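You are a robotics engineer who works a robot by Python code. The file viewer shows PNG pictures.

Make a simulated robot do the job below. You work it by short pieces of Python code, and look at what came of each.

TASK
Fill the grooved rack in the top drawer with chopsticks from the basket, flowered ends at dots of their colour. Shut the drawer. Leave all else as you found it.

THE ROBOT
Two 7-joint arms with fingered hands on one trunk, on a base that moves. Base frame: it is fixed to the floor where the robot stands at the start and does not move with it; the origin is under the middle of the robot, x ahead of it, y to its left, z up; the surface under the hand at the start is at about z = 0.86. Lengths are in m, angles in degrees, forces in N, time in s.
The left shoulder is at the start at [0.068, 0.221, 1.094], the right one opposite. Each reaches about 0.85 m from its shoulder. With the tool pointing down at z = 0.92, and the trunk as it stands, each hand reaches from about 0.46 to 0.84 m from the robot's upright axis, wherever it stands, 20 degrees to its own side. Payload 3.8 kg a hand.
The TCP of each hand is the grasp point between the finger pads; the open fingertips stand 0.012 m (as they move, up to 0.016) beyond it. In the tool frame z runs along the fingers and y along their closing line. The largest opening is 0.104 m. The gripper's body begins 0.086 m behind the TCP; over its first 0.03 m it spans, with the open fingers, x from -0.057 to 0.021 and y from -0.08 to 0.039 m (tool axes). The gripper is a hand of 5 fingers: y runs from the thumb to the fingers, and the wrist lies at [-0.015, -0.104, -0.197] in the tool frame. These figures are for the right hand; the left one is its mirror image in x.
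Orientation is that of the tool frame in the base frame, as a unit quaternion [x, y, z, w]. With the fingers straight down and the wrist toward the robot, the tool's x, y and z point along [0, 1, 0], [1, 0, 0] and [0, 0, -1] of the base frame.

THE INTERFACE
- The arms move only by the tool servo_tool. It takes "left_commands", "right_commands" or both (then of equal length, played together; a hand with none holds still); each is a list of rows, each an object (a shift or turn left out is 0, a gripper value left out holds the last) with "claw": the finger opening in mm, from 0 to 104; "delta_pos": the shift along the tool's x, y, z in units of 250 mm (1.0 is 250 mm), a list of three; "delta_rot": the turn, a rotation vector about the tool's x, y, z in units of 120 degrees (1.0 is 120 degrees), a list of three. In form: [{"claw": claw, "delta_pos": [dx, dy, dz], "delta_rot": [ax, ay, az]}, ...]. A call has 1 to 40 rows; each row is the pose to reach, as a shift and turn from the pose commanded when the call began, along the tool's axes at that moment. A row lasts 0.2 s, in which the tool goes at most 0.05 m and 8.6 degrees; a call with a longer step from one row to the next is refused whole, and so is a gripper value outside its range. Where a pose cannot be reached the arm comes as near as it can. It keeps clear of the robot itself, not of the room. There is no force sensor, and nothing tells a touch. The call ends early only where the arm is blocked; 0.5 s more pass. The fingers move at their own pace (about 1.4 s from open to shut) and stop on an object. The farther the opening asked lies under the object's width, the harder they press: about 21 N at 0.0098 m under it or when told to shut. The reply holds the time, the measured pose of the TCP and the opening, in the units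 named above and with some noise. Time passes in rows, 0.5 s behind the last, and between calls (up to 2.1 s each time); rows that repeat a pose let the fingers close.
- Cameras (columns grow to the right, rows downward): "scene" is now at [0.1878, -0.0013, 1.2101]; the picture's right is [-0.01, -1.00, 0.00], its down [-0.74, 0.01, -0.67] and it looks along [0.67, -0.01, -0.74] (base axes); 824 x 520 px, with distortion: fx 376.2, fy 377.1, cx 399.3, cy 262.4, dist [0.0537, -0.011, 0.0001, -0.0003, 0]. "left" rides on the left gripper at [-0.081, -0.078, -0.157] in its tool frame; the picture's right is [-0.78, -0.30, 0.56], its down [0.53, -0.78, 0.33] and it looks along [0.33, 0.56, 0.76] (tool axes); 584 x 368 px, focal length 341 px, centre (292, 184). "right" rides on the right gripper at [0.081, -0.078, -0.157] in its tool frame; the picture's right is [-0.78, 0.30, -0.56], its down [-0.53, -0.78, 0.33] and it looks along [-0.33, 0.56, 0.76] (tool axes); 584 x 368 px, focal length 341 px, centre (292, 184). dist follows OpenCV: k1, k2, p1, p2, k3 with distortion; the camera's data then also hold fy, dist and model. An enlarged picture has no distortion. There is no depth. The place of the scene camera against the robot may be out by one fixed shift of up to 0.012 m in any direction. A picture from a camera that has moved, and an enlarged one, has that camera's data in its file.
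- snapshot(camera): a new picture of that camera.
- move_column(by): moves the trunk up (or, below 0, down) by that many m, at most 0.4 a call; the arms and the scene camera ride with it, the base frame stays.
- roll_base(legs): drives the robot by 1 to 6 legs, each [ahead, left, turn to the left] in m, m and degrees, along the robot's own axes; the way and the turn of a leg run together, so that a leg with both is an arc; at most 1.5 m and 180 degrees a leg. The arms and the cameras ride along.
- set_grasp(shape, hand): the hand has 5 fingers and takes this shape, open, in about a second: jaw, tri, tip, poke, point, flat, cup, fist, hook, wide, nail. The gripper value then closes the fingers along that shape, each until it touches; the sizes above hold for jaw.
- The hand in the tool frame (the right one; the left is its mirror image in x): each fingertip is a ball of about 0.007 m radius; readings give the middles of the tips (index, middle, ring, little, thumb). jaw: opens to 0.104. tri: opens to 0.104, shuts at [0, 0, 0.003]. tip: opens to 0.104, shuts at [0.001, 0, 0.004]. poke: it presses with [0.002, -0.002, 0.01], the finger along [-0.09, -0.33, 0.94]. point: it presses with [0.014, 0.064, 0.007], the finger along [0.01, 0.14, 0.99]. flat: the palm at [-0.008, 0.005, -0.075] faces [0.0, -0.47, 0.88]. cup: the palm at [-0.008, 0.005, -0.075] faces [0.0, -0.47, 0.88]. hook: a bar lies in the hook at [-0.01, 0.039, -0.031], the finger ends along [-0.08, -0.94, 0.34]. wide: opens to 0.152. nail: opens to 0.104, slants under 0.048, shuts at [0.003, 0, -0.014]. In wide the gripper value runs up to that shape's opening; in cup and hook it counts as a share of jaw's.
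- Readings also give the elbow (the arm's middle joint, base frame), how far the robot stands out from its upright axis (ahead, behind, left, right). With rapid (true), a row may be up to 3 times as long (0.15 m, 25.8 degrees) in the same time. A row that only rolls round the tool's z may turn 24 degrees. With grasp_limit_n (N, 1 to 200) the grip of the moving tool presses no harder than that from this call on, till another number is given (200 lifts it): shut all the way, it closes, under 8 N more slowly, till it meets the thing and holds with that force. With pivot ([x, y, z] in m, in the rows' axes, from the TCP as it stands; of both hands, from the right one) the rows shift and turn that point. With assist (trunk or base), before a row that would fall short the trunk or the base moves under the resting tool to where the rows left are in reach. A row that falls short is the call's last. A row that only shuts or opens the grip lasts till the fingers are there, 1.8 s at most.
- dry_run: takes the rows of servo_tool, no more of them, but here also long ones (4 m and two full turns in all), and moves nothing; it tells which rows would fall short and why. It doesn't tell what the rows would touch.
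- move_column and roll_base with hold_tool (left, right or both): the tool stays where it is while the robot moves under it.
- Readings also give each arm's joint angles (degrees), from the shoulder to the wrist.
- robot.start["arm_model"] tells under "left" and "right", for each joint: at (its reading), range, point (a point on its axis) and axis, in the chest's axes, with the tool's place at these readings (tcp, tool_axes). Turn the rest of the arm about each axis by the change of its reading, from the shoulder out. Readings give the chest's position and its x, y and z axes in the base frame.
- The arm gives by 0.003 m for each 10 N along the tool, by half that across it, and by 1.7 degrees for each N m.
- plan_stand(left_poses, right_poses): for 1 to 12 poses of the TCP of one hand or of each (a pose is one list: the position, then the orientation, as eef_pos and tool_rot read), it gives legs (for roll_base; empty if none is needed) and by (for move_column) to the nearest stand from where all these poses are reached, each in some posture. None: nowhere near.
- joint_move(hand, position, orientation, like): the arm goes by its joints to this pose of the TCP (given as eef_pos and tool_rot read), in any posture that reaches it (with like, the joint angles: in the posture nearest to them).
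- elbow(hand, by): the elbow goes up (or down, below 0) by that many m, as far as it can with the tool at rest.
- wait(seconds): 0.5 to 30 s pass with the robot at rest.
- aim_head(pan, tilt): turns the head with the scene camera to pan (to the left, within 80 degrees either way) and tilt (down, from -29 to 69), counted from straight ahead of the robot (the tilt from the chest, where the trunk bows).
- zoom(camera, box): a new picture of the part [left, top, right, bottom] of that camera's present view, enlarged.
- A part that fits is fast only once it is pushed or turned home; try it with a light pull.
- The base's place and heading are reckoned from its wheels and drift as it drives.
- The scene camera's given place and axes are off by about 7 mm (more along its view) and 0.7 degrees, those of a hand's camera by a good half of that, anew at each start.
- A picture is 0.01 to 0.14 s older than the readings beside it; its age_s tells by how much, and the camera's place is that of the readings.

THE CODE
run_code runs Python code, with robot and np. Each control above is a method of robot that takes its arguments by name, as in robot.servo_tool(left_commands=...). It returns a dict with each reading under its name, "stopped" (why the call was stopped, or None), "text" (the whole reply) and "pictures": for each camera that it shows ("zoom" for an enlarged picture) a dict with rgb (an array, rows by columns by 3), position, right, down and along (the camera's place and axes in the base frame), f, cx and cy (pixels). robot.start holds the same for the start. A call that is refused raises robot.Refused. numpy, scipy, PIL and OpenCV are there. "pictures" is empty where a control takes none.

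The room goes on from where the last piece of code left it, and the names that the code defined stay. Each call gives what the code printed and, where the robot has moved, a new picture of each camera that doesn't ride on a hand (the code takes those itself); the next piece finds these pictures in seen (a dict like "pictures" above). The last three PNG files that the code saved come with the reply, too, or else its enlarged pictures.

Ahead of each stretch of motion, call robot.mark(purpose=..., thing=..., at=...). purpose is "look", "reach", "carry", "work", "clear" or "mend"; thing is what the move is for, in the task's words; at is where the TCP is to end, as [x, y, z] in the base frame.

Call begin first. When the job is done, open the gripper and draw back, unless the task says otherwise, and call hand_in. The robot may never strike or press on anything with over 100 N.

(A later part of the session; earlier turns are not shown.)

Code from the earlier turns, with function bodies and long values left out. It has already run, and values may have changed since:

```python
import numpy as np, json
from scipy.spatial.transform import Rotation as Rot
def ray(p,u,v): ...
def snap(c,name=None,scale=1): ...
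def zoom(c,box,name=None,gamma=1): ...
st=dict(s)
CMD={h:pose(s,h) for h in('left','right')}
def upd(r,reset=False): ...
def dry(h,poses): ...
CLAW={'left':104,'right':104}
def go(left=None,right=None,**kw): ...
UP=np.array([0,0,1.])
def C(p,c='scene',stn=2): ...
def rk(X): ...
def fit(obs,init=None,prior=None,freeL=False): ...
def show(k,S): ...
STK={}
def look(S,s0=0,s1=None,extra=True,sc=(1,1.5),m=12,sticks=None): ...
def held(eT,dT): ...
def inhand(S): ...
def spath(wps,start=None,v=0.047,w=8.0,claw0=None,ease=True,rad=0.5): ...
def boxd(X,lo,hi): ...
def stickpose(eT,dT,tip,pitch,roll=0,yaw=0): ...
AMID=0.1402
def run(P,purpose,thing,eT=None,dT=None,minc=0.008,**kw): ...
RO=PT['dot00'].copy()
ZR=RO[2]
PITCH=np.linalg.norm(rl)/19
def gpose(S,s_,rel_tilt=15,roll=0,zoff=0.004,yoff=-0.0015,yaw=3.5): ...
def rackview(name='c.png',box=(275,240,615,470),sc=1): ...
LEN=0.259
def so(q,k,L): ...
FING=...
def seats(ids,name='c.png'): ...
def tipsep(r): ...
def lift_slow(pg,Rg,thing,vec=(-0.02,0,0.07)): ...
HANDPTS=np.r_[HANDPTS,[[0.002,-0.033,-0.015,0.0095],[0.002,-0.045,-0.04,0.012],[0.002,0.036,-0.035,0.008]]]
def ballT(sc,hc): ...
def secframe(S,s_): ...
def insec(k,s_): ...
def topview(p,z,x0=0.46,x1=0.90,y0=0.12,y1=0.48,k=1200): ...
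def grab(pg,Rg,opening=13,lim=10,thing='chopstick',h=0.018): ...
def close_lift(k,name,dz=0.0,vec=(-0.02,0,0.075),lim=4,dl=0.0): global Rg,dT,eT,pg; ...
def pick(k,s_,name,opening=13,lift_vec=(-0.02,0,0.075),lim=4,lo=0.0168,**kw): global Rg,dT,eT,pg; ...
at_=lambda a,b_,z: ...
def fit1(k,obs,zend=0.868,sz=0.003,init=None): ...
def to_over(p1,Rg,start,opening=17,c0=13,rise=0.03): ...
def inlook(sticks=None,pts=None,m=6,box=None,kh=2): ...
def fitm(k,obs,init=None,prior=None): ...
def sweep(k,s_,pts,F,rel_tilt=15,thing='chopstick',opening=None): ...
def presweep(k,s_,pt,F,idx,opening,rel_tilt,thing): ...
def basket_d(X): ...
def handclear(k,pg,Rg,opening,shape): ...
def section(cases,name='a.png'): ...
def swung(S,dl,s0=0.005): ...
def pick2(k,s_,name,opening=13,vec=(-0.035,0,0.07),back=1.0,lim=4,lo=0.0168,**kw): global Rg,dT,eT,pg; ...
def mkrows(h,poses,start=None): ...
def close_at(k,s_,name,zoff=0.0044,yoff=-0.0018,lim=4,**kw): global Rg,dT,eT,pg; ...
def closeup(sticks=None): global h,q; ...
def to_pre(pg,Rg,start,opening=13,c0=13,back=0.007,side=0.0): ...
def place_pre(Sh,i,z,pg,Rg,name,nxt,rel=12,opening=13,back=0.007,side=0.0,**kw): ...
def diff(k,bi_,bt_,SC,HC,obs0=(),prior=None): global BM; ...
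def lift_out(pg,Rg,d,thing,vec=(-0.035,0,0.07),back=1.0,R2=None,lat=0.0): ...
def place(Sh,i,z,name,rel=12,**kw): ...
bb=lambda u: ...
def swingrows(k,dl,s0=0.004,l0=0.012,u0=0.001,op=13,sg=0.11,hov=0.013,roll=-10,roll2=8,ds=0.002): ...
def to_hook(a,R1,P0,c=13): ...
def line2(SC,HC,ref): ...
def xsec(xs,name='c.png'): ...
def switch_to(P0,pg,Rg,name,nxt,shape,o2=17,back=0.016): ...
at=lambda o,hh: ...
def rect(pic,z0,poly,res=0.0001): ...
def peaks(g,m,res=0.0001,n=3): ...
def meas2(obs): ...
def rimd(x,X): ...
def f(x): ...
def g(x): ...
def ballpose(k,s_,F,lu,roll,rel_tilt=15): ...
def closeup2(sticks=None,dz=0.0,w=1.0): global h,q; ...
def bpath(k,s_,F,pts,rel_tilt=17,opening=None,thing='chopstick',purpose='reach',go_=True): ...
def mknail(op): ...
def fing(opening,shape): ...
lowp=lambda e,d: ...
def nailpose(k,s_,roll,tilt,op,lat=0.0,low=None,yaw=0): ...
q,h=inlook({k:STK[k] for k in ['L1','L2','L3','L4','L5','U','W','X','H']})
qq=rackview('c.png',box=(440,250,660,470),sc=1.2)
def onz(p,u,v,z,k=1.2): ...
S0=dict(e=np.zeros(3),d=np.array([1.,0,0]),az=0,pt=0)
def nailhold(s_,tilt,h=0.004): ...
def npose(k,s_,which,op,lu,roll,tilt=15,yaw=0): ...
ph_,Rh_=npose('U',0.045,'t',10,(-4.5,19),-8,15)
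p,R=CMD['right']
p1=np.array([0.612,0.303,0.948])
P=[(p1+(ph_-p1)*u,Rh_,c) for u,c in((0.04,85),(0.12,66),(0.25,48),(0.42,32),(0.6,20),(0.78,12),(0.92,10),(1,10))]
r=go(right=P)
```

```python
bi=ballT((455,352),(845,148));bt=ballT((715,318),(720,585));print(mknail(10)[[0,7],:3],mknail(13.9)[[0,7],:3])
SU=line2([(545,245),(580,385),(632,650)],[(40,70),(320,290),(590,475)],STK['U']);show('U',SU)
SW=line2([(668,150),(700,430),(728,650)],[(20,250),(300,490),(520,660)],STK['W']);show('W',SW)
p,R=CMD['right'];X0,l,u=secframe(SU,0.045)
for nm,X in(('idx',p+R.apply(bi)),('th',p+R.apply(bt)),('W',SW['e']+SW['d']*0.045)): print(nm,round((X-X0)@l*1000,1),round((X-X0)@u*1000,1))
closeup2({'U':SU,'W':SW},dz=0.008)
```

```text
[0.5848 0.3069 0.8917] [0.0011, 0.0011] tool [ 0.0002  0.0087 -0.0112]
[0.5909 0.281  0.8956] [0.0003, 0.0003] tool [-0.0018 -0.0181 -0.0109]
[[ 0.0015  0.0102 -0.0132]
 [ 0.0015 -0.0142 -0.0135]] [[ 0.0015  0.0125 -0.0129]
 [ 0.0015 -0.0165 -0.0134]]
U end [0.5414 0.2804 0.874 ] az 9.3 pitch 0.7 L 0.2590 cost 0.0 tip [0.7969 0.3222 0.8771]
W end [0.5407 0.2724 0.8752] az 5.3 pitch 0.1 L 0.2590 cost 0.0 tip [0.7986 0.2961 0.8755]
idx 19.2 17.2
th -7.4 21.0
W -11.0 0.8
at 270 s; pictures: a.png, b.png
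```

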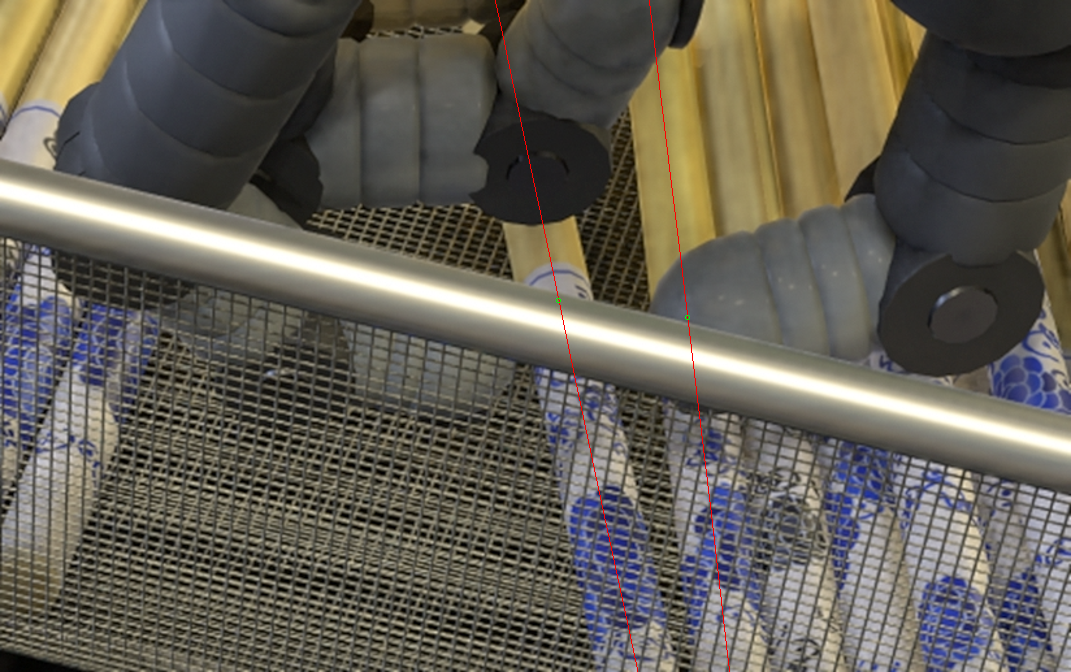

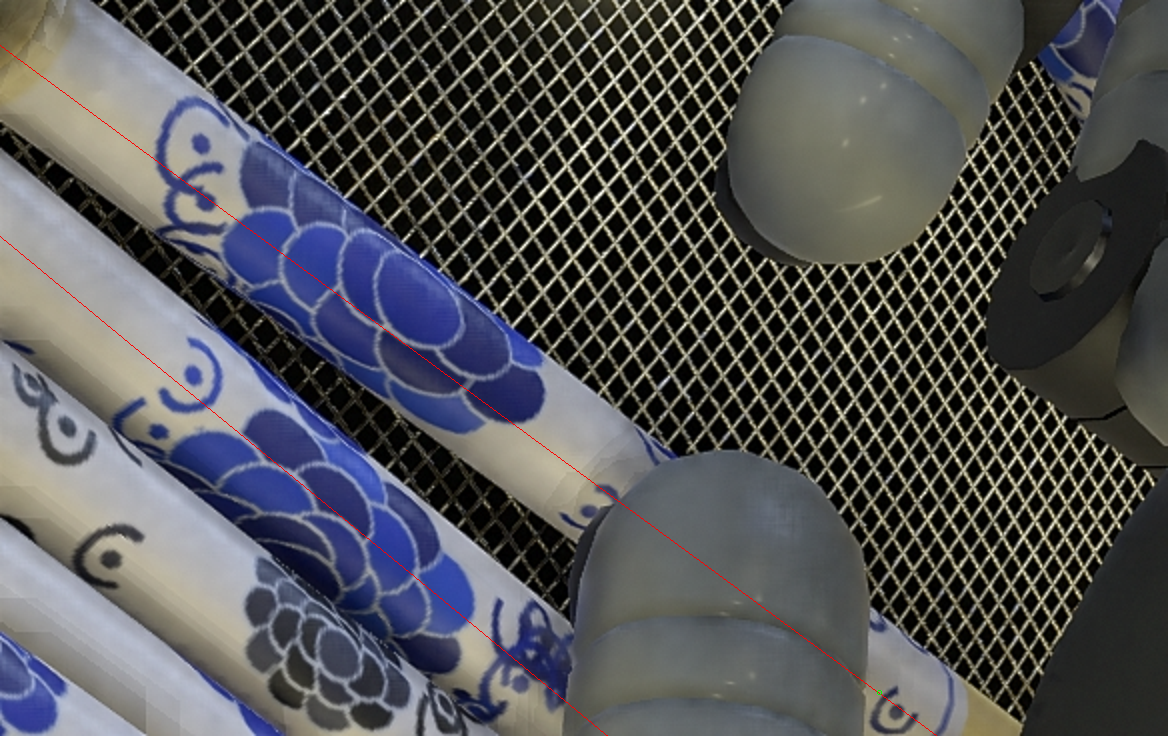

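```python
BM=(bi+bt)/2
def mpose(S,s_,lu,roll,tilt=15,yaw=0,F=None):
    X0,l,u=secframe(S,s_);_,R=gpose(S,s_,roll=roll,rel_tilt=tilt,yaw=yaw)
    return X0+l*lu[0]/1000+u*lu[1]/1000-R.apply(BM if F is None else F),R
P=[(*mpose(SU,0.045,lu,ro,yaw=yw),c) for lu,ro,c,yw in(((7.2,13.5),-8,6.5,0),((7.4,9.6),-8,6.5,0),((10.4,6.6),-7,6.5,-1),((14.1,5.3),-5,6.5,-2),((17.4,4.3),-4,6.5,-3))]
pg,Rg,_=P[-1];P+=[(pg,Rg,0)]
print(dry('right',P).split('\n')[0])
robot.mark(purpose='reach',thing='blue chopstick in the basket',at=[float(v) for v in pg])
r=go(right=P,grasp_limit_n=5);print('sep',tipsep(r),r['right_fingertips'][0],r['right_fingertips'][4])
robot.mark(purpose='carry',thing='flowered end of the blue chopstick, up to the rim',at=[float(v) for v in pg+[-0.004,0,0.024]])
r=go(right=[(pg+np.array([dx,0,dz]),Rg,0) for dx,dz in((0,0.007),(-0.002,0.015),(-0.004,0.024))]);print('sep',tipsep(r))
q,h=inlook()
```

```text
every row is in reach
right at [0.5818 0.3074 0.869 ] err [-0.0024 -0.0017  0.0013] rot err [-0.41 -0.22  0.01] gap 0.0001 q [93.7, 61.0, -82.3, 74.5, 109.3, -61.8, -70.0] elbow [0.3073, 0.0058, 1.0702]
t 272.0 stopped None
sep 0.013231402042111788 [0.003, 0.0055, -0.0127] [0.0027, -0.0072, -0.0164]
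right at [0.5797 0.3089 0.8915] err [-0.0005 -0.0002 -0.0002] rot err [-0.2  -0.08  0.04] gap 0.0001 q [99.4, 62.1, -85.7, 76.3, 110.7, -63.2, -68.2] elbow [0.3062, 0.0036, 1.084]
t 273.1 stopped None
sep 0.011787281281109736
at 273 s; pictures: scene, a.png, b.png
```

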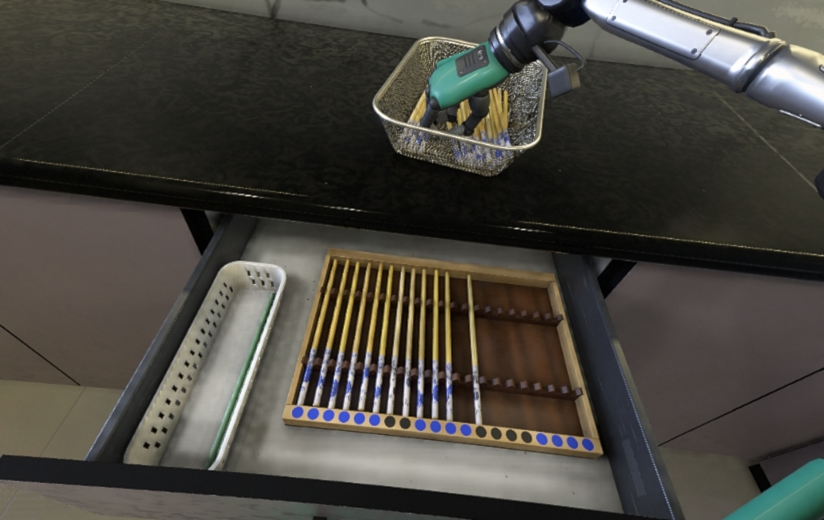

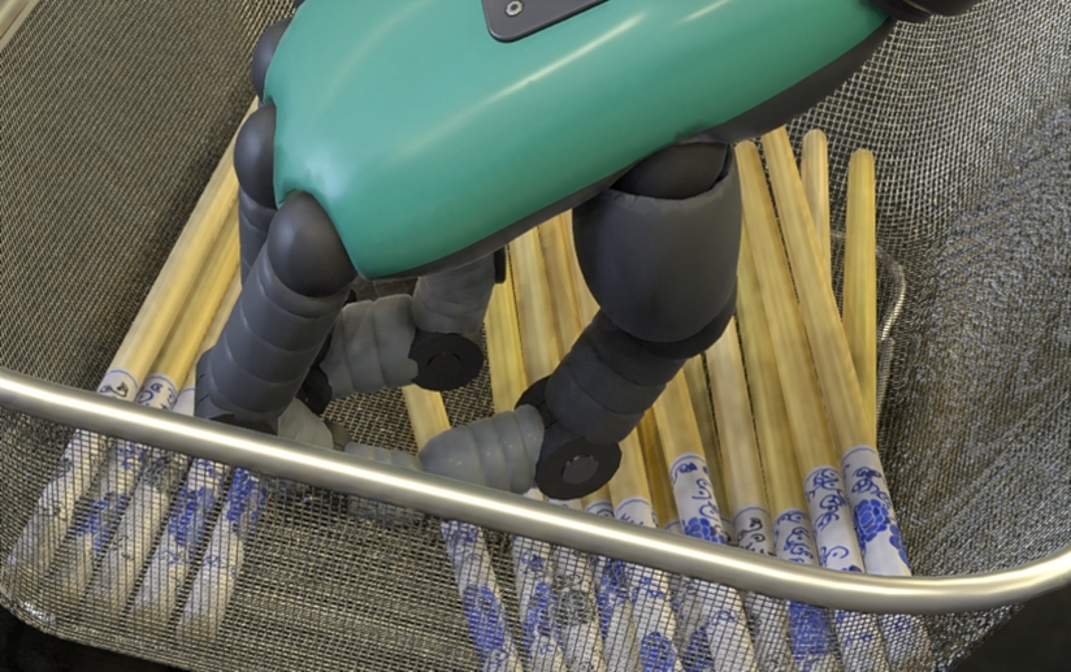

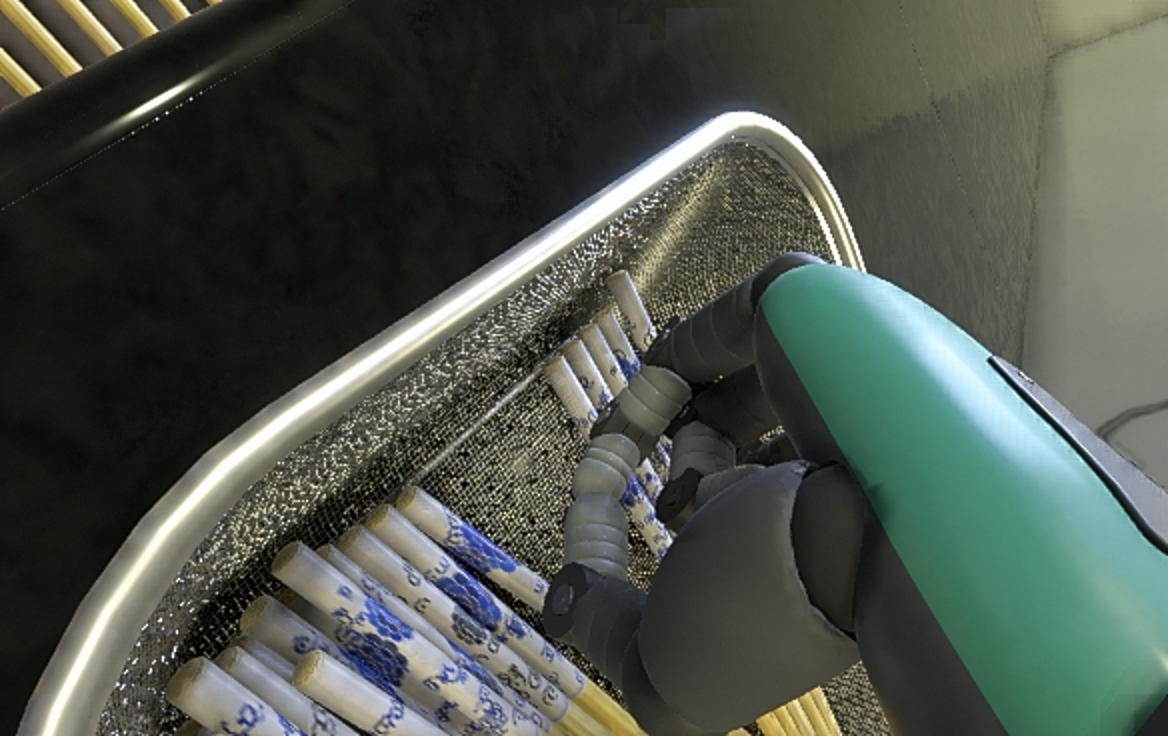

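```python
print(q['position'],q['along'],qq['position'],qq['along']); print([k for k in st if not k.startswith('left') and not k.startswith('right')])
for k in st:
    if 'chest' in k or 'column' in k or 'base' in k or 'trunk' in k: print(k,st[k])
q,h=inlook({k:STK[k] for k in ['L1','L2','L3','L4','L5','U','W','X','H','R','S']});seats([0,12])
```

```text
[0.0473 0.3374 1.2005] [ 0.6582  0.0177 -0.7526] [0.0457 0.3367 1.2048] [ 0.6613  0.0194 -0.7499]
['stopped', 'text', 'clock', 'trunk travel left (down, up)', 'robot x, y, heading', 'stands out', 'chest position', 'chest axes', 'head pan, tilt', 'pictures', 'arm_model']
trunk travel left (down, up) [-0.176, 0.281]
chest position [-0.1032, 0.2978, 1.0966]
chest axes [[0.84, 0.5012, -0.2079], [-0.5124, 0.8587, 0.0], [0.1786, 0.1065, 0.9781]]
at 273 s; pictures: a.png, b.png, c.png
```

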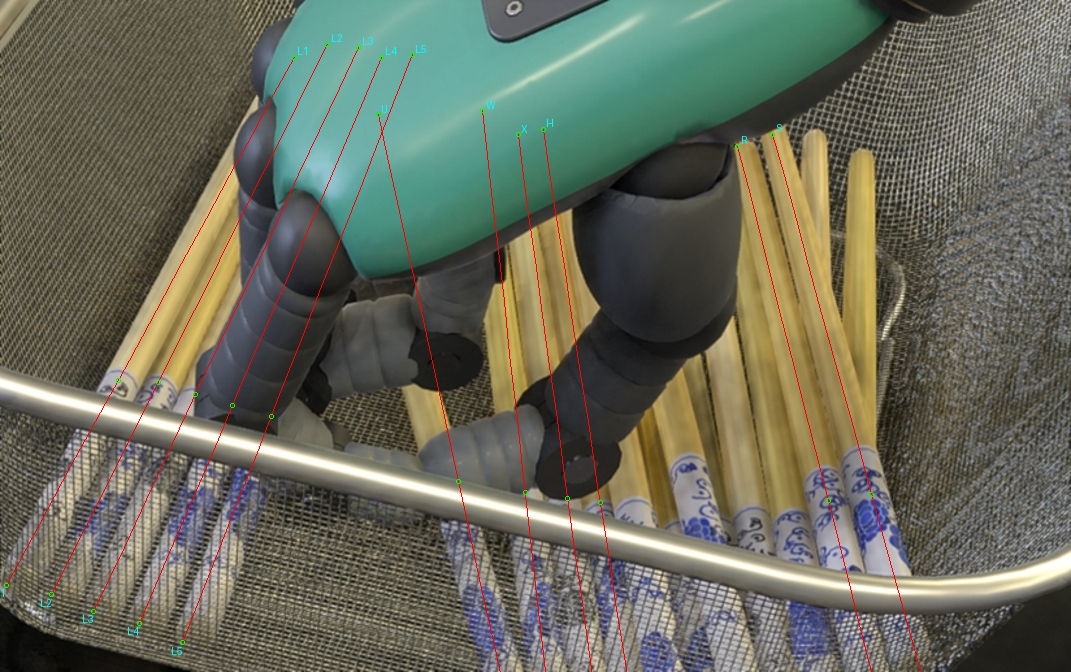

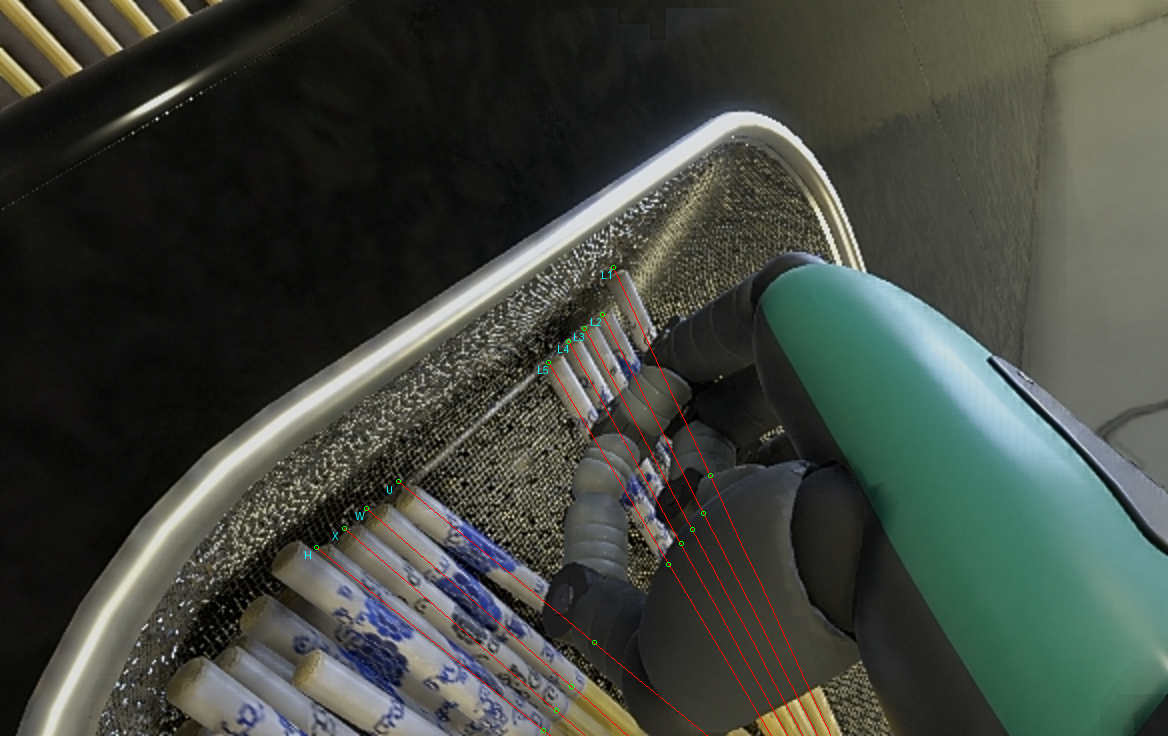

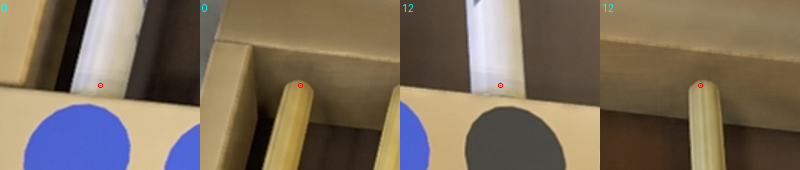

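```python
print(st['right_fingertips'])
pz,Rz_=mpose(SU,0.045,(3.2,15.0),-4)
p,R=CMD['right']
P=[(p+(pz-p)*np.array([0.6,0.6,0.15]),Rz_,10),(pz+UP*0.003,Rz_,10),(pz,Rz_,10)]
robot.mark(purpose='mend',thing='blue chopstick in the basket',at=[float(v) for v in pz])
r=go(right=P);print('sep',tipsep(r),r['right_fingertips'][0],r['right_fingertips'][4])
closeup2({'U':SU,'W':SW},dz=0.008)
```

```text
[[0.004, 0.0042, -0.0137], [-0.0086, -0.0029, -0.0571], [-0.025, -0.0055, -0.0626], [-0.036, -0.0067, -0.0692], [0.0027, -0.0072, -0.0164]]
right at [0.5854 0.295  0.8778] err [-0.0012 -0.     -0.0006] rot err [-0.32  0.05  0.12] gap 0.0101 q [97.7, 63.6, -85.7, 76.5, 109.9, -61.0, -67.1] elbow [0.3041, -0.0065, 1.0793]
t 274.2 stopped None
sep 0.024996399740762665 [0.004, 0.0122, -0.0134] [0.0025, -0.0127, -0.015]
at 274 s; pictures: scene, a.png, b.png
```

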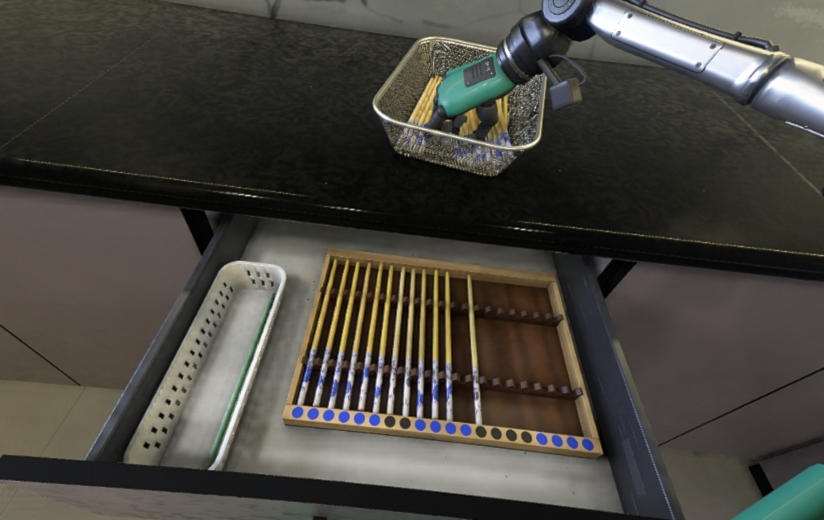

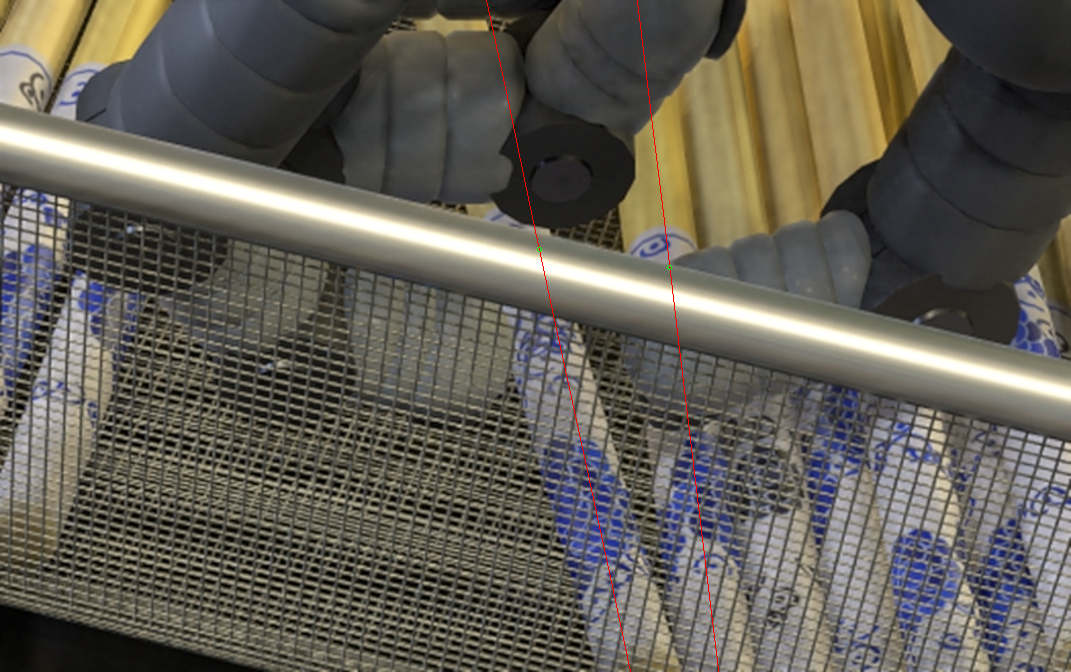

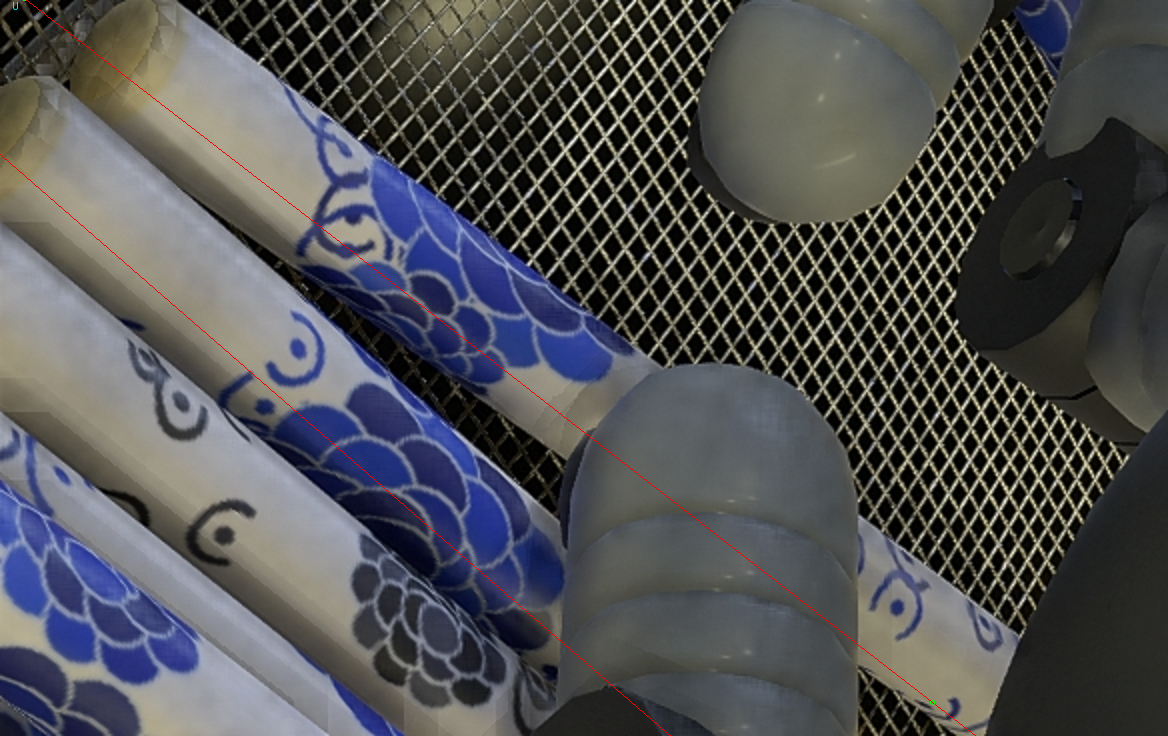

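```python
bi=ballT((448,352),(815,108));bt=ballT((686,346),(712,505))
SU=line2([(548,345),(588,480),(632,655)],[(140,60),(340,218),(620,415)],SU);show('U',SU)
SW=line2([(655,200),(700,480),(722,650)],[(30,135),(290,360),(500,545)],SW);show('W',SW)
def secrep(S,s_,others={}):
    p,R=CMD['right'];X0,l,u=secframe(S,s_);L=[('idx',p+R.apply(bi)),('th',p+R.apply(bt))]
    for k,T in others.items(): L.append((k,T['e']+T['d']*((X0-T['e'])@S['d'])/(T['d']@S['d'])))
    print({nm:(round(float((X-X0)@l*1000),1),round(float((X-X0)@u*1000),1),round(float((X-S['e'])@S['d']*1000))) for nm,X in L})
secrep(SU,0.045,{'W':SW,'L5':STK['L5']})
```

```text
[0.5783 0.3047 0.8897] [0.0007, 0.0007] tool [ 0.0032  0.0101 -0.0134]
[0.5846 0.2812 0.8909] [0.0008, 0.0008] tool [ 0.0009 -0.0142 -0.0122]
U end [0.5414 0.2803 0.8762] az 11.0 pitch 0.2 L 0.2590 cost 0.0 tip [0.7956 0.3298 0.877 ]
W end [0.5407 0.2727 0.8789] az 5.8 pitch -0.9 L 0.2590 cost 0.0 tip [0.7984 0.299  0.8747]
{'idx': (16.9, 13.4, 41), 'th': (-7.4, 14.5, 43), 'W': (-11.6, 1.8, 45), 'L5': (55.7, -2.3, 45)}
at 274 s; pictures: none, as the robot has not moved
```

```python
P=[(*mpose(SU,0.044,lu,-4,F=bt,yaw=yw),None) for lu,yw in(((-9.3,12.2),0),((-7.5,10.6),0),((-4.5,9.0),0),((-0.5,7.2),-1),((3,5.8),-2),((5,5.0),-3))]
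robot.mark(purpose='reach',thing='blue chopstick in the basket',at=[float(v) for v in P[-1][0]])
r=go(right=P);print('sep',tipsep(r),r['right_fingertips'][0],r['right_fingertips'][4])
closeup2({'U':SU,'W':SW},dz=0.008,w=1.3)
```

```text
right at [0.5845 0.3082 0.8684] err [ 0.0002  0.0006 -0.0004] rot err [-0.25 -0.21 -0.07] gap 0.0103 q [96.3, 60.5, -84.8, 72.9, 112.0, -63.0, -72.7] elbow [0.3122, 0.007, 1.0758]
t 275.8 stopped None
sep 0.024996399740762665 [0.004, 0.0122, -0.0134] [0.0025, -0.0127, -0.015]
at 276 s; pictures: scene, a.png, b.png
```

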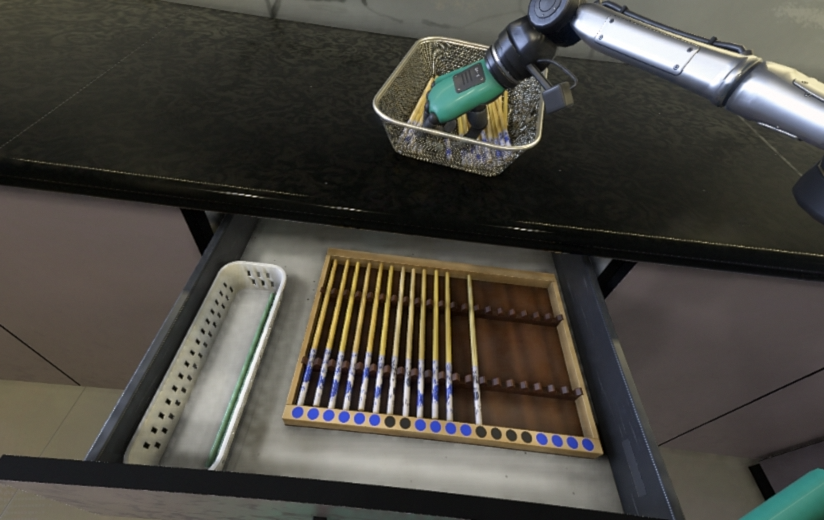

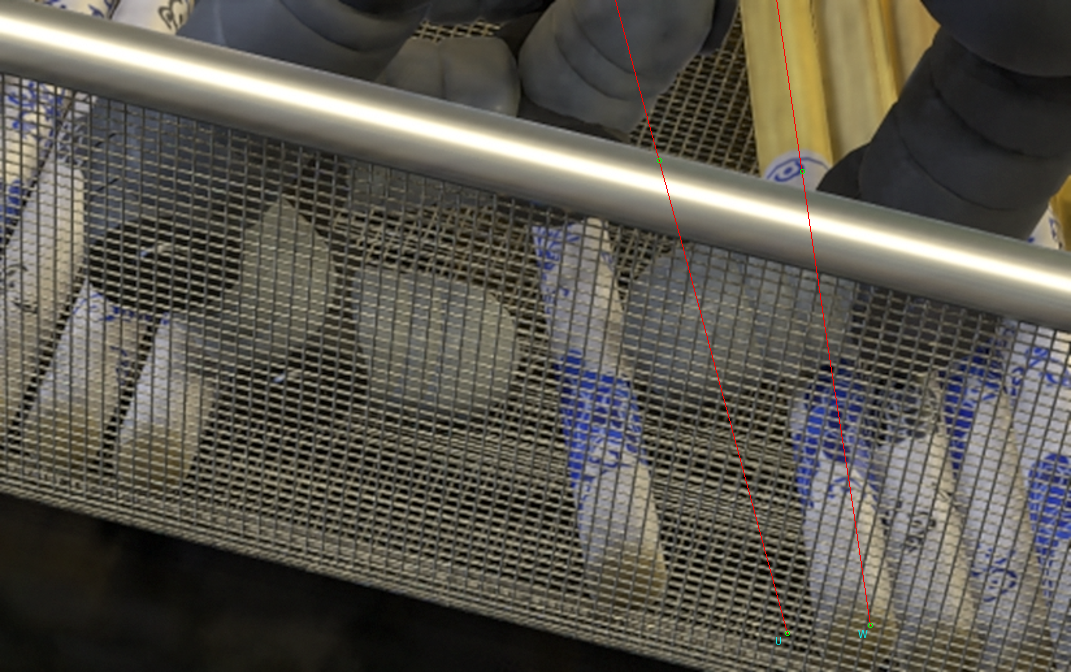

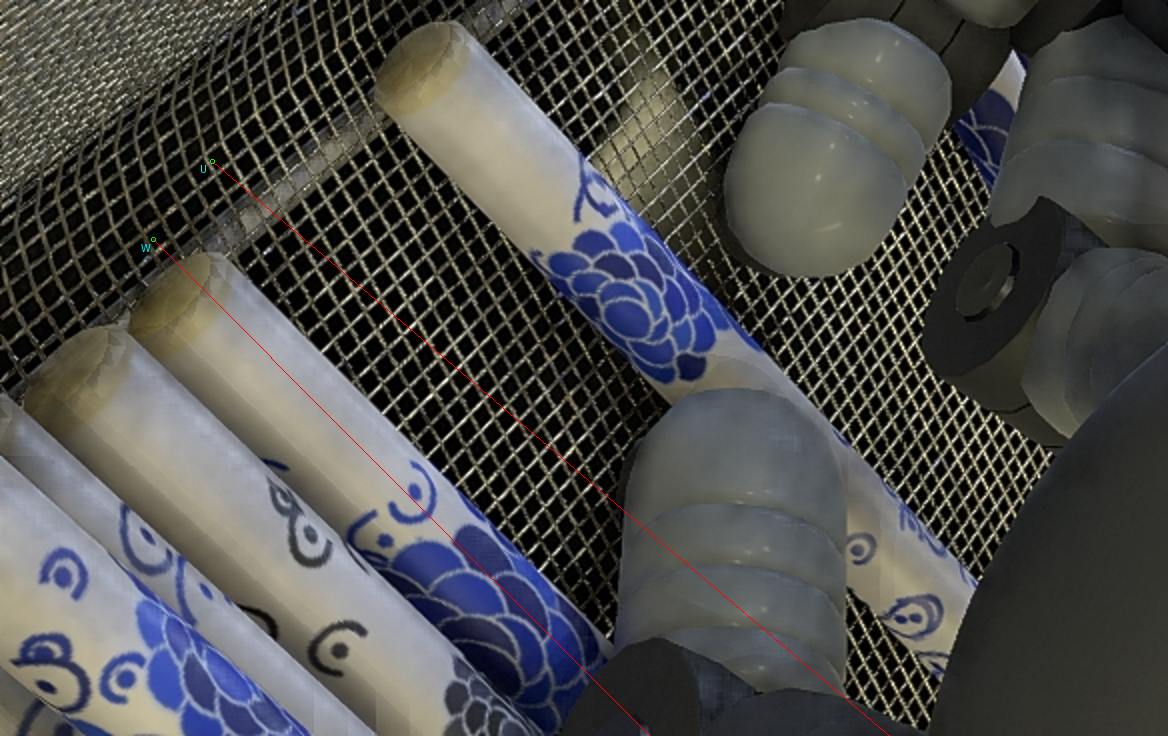

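```python
bi=ballT((455,338),(815,190));bt=ballT((692,320),(735,497))
SU=fit(so(q,1.3,[('o',572,245),('o',598,420),('e',628,580)]*2)+so(h,2,[('e',420,66),('o',640,300),('o',915,600)]*2),SU);show('U',SU)
secrep(SU,0.04,{'W':SW,'L5':STK['L5']});print(inhand(SU))
```

```text
[0.5785 0.3163 0.8799] [0.0003, 0.0003] tool [ 0.0003  0.0091 -0.0123]
[0.5861 0.2928 0.8817] [0.0004, 0.0004] tool [-0.0013 -0.0157 -0.012 ]
U end [0.5473 0.2966 0.8757] az 7.8 pitch -0.6 L 0.2590 cost 2.1 tip [0.8039 0.3319 0.8728]
{'idx': (15.3, 4.6, 34), 'th': (-9.1, 6.5, 38), 'W': (-24.5, 2.9, 40), 'L5': (41.2, -1.0, 40)}
in tool: dir [-0.9555 -0.1066  0.275 ] yaw -6.4 tilt 16.0 grip at 0.0383 nearest [-0.001  -0.0062 -0.006 ]
(array([ 0.0355, -0.0022, -0.0165]), array([-0.9555, -0.1066,  0.275 ]))
at 276 s; pictures: none, as the robot has not moved
```

```python
BM=(bi+bt)/2
pg,Rg=mpose(SU,0.039,(2.5,4.1),-3,yaw=2)
print(pg-CMD['right'][0],np.degrees((Rg*CMD['right'][1].inv()).as_rotvec()))
robot.mark(purpose='reach',thing='blue chopstick in the basket',at=[float(v) for v in pg])
r=go(right=[(pg,Rg,None),(pg,Rg,0)],grasp_limit_n=5);print('sep',tipsep(r),r['right_fingertips'][0],r['right_fingertips'][4])
if tipsep(r)>0.0155:
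    robot.mark(purpose='carry',thing='flowered end of the blue chopstick, up to the rim',at=[float(v) for v in pg+[-0.004,0,0.024]])
    r=go(right=[(pg+np.array([dx,0,dz]),Rg,0) for dx,dz in((0,0.007),(-0.002,0.015),(-0.004,0.024))]);print('sep',tipsep(r),r['right_fingertips'][0],r['right_fingertips'][4])
closeup2({},dz=0.008,w=1.5)
```

```text
[ 0.0036 -0.0003 -0.0015] [ 0.8808  0.6774 -8.1792]
right at [0.5876 0.3075 0.8677] err [-0.0003  0.0002  0.0004] rot err [0.07 0.11 0.01] gap 0.0046 q [96.0, 61.9, -85.2, 75.3, 109.3, -58.7, -63.3] elbow [0.3084, 0.0034, 1.076]
t 277.0 stopped None
sep 0.01984993702760792 [0.0041, 0.0082, -0.014] [0.0022, -0.0114, -0.0165]
right at [0.5839 0.3061 0.8895] err [ 0.     -0.0012 -0.0018] rot err [ 0.08 -0.    0.02] gap 0.0036 q [97.9, 62.7, -84.0, 76.9, 108.4, -61.3, -61.3] elbow [0.3059, -0.0035, 1.0813]
t 278.1 stopped None
sep 0.020175975812832453 [0.0045, 0.0083, -0.0128] [0.0022, -0.0114, -0.0165]
at 278 s; pictures: scene, a.png, b.png
```

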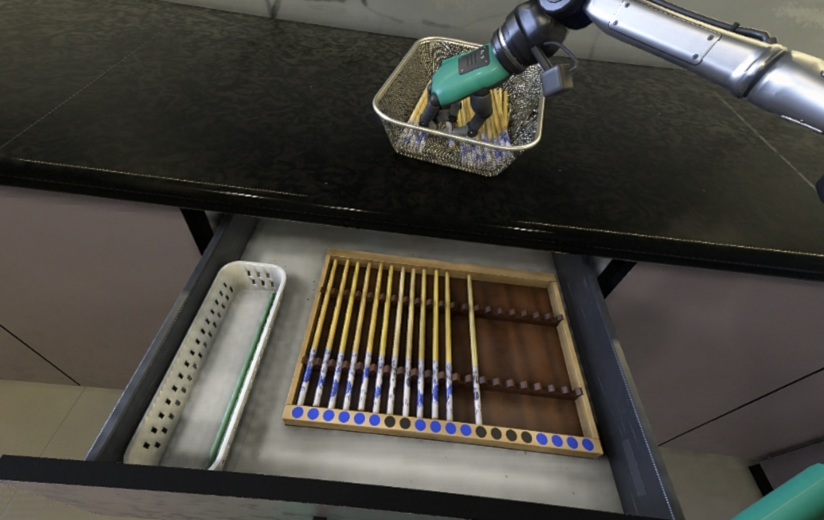

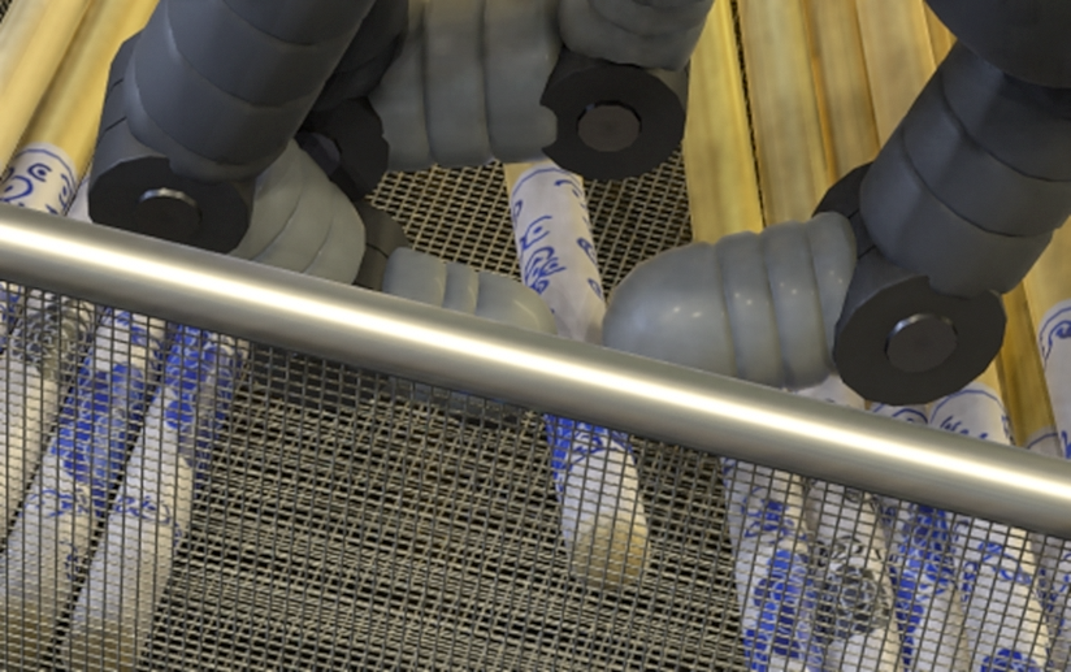

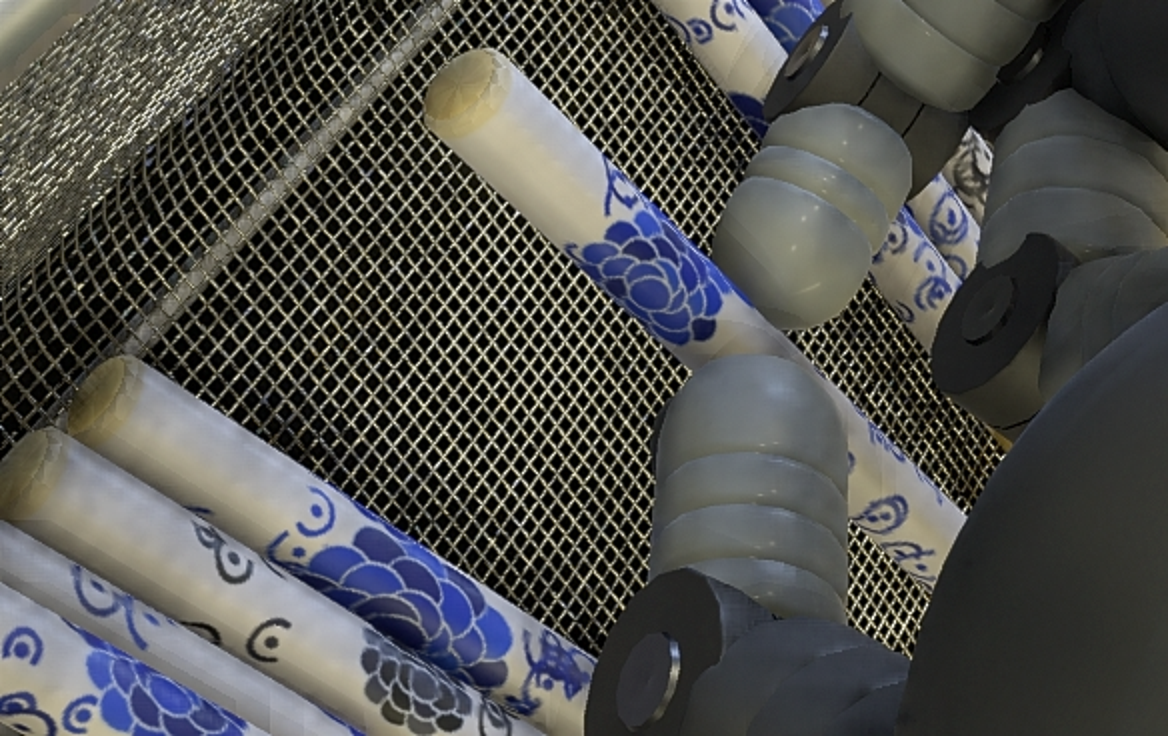

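```python
Sh=fit(so(q,1.3,[('s',545,172),('o',580,360),('e',608,552)]*2)+so(h,2,[('e',466,92),('o',650,275),('o',905,530)]*2),SU,prior=lambda e,d:[((e+d*LEN)[2]-0.8748)/0.002]);show('U',Sh);eT,dT=inhand(Sh)
RIM=[]
for u,v in((20,243),(300,310),(600,388),(1050,488)):
    o,w=ray(q,(u+.5)/1.3-.5,(v+.5)/1.3-.5);RIM.append(o+w*(0.9405-o[2])/w[2])
print(np.array(RIM))
ph=C(snap('right','b.png',2),'right');q2=C(zoom('scene',[365,95,502,181],'a.png'))
```

```text
U end [0.5424 0.2992 0.9035] az 5.4 pitch -6.3 L 0.2590 cost 2.8 tip [0.7987 0.3232 0.8749]
in tool: dir [-0.9347 -0.0029  0.3554] yaw -0.2 tilt 20.8 grip at 0.0431 nearest [-0.0025 -0.0046 -0.0067]
[[0.5138 0.3565 0.9405]
 [0.5101 0.3318 0.9405]
 [0.5053 0.3056 0.9405]
 [0.5008 0.2669 0.9405]]
at 278 s; pictures: b.png, a.png
```

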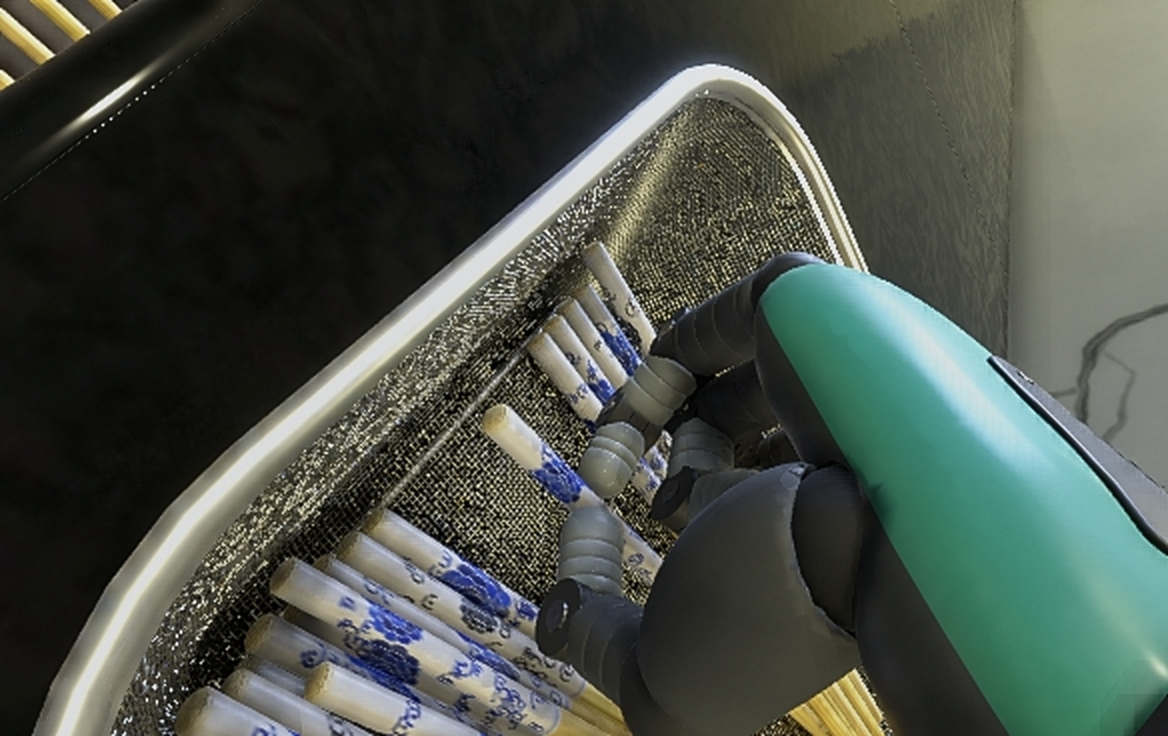

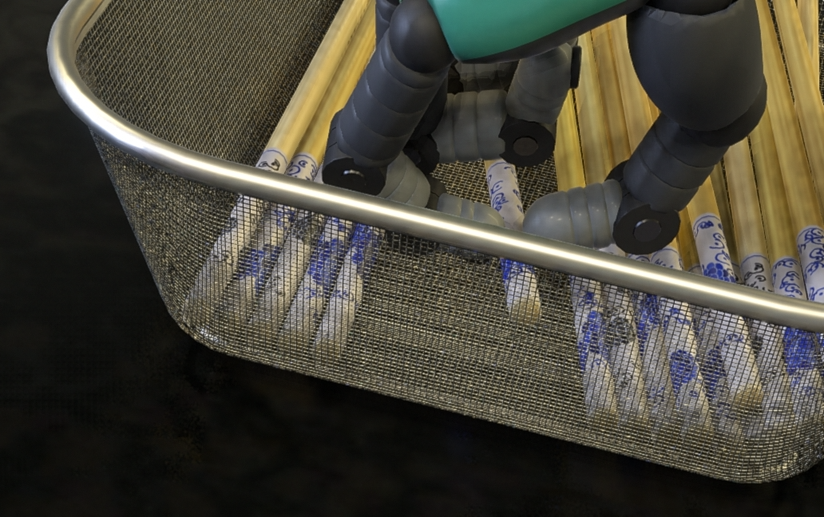

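```python
def pl(pic,k,L):
    rs=[ray(pic,(u+.5)/k-.5,(v+.5)/k-.5) for u,v in L];W=np.array([w for o,w in rs]);n_=np.linalg.svd(W)[2][-1];return n_,n_@rs[0][0]
n1,c1=pl(q,1.3,[(20,243),(300,310),(600,388),(1050,488)]);n2,c2=pl(ph,2,[(300,415),(450,292),(620,148)])
for y in(0.28,0.325,0.36): print('rim',np.linalg.solve(np.array([n1,n2,[0,1,0]]),[c1,c2,y]))
def holdpose(e,d,roll):
    l=np.cross(UP,d);l/=np.linalg.norm(l);yT=np.array([0,1.,0]);yT=yT-dT*(yT@dT);yT/=np.linalg.norm(yT)
    yw=Rot.from_rotvec(d*np.radians(roll)).apply(l)
    R=Rot.from_matrix(np.c_[d,yw,np.cross(d,yw)]@np.c_[dT,yT,np.cross(dT,yT)].T);return e-R.apply(eT),R
tp=Sh['e']+Sh['d']*LEN;P=[]
RL=np.array([np.r_[np.interp(y,[0.2669,0.3056,0.3318,0.3565,0.39],[0.5008,0.5053,0.5101,0.5138,0.52]),y,0.9405] for y in np.arange(0.24,0.39,0.002)])
for e in np.array([(0.539,0.302,0.915),(0.534,0.308,0.934),(0.528,0.314,0.952),(0.517,0.320,0.962),(0.503,0.324,0.962),(0.494,0.325,0.958),(0.4915,0.325,0.9540)]):
    hv=(tp-e)[:2];hv/=np.linalg.norm(hv);dz=0.8748-e[2];d=np.r_[hv*np.sqrt(LEN**2-dz**2),dz]/LEN;tp=e+d*LEN
    p,R=holdpose(e,d,0 if len(P) else -2);P.append((p,R,0))
    A=mknail(4);X=p+R.apply(A[:,:3]);dr=(np.linalg.norm(X[:,None]-RL[None],axis=2).min(1)-A[:,3]-0.004).min()
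    Y=e+np.linspace(0,0.04,41)[:,None]*d;ds=np.linalg.norm(Y[:,None]-RL[None],axis=2).min()-0.0078
    print(p,tp,'hand-rim %.4f stick-rim %.4f'%(dr,ds))
print(dry('right',P)[:200])
```

```text
rim [0.503  0.28   0.9401]
rim [0.5111 0.325  0.9393]
rim [0.5174 0.36   0.9387]
[0.58   0.3097 0.901 ] [0.794  0.3228 0.8748] hand-rim 0.0438 stick-rim 0.0345
[0.574  0.3149 0.9171] [0.7857 0.3223 0.8748] hand-rim 0.0408 stick-rim 0.0208
[0.5668 0.3199 0.9323] [0.7751 0.322  0.8748] hand-rim 0.0407 stick-rim 0.0160
[0.5551 0.3249 0.9407] [0.7609 0.3219 0.8748] hand-rim 0.0318 stick-rim 0.0155
[0.5412 0.3283 0.9407] [0.7469 0.322  0.8748] hand-rim 0.0191 stick-rim 0.0105
[0.5326 0.3292 0.9373] [0.7393 0.3221 0.8748] hand-rim 0.0097 stick-rim 0.0040
[0.5304 0.3292 0.934 ] [0.7381 0.3221 0.8748] hand-rim 0.0059 stick-rim -0.0002
every row is in reach
right fingertips at the last pose, as now bent (base frame): [[0.526, 0.337, 0.946], [0.535, 0.326, 0.989], [0.552, 0.323, 0.995], [0.563, 0.322, 1.002], [0.527, 0.318, 0.949]]
at 278 s; pictures: scene
```

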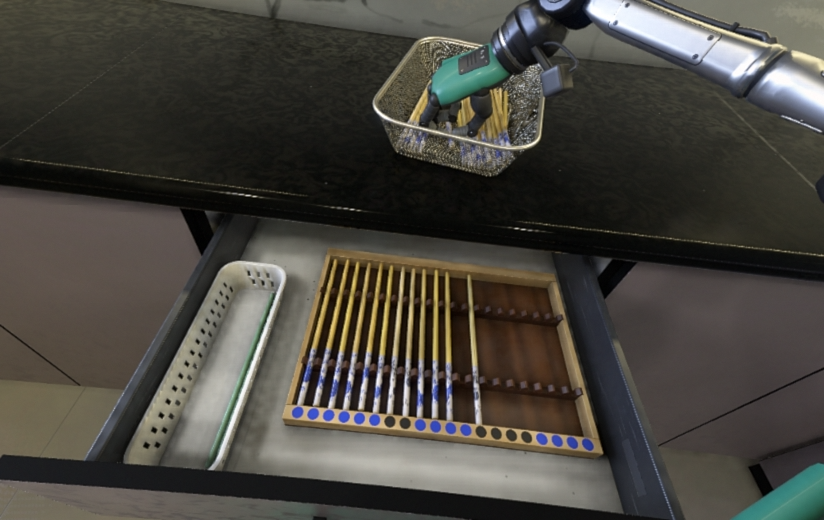

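```python
P=P[:5];tp=np.array([0.7469,0.322,0.8748])
for e in np.array([(0.496,0.325,0.957),(0.494,0.325,0.9522)]):
    hv=(tp-e)[:2];hv/=np.linalg.norm(hv);dz=0.8748-e[2];d=np.r_[hv*np.sqrt(LEN**2-dz**2),dz]/LEN;P.append((*holdpose(e,d,0),0))
robot.mark(purpose='carry',thing='flowered end of the blue chopstick, onto the rim',at=[float(v) for v in P[-1][0]])
r=go(right=P);print('sep',tipsep(r))
V=look(held(eT,dT))
```

```text
right at [0.5326 0.3302 0.9329] err [-0.0004  0.001   0.0005] rot err [ 0.08 -0.01 -0.05] gap 0.0037 q [101.3, 63.8, -83.1, 83.3, 111.1, -66.0, -44.0] elbow [0.3056, -0.0062, 1.0947]
t 280.1 stopped None
sep 0.020175975812832453
at 280 s; pictures: scene, a.png, b.png
```

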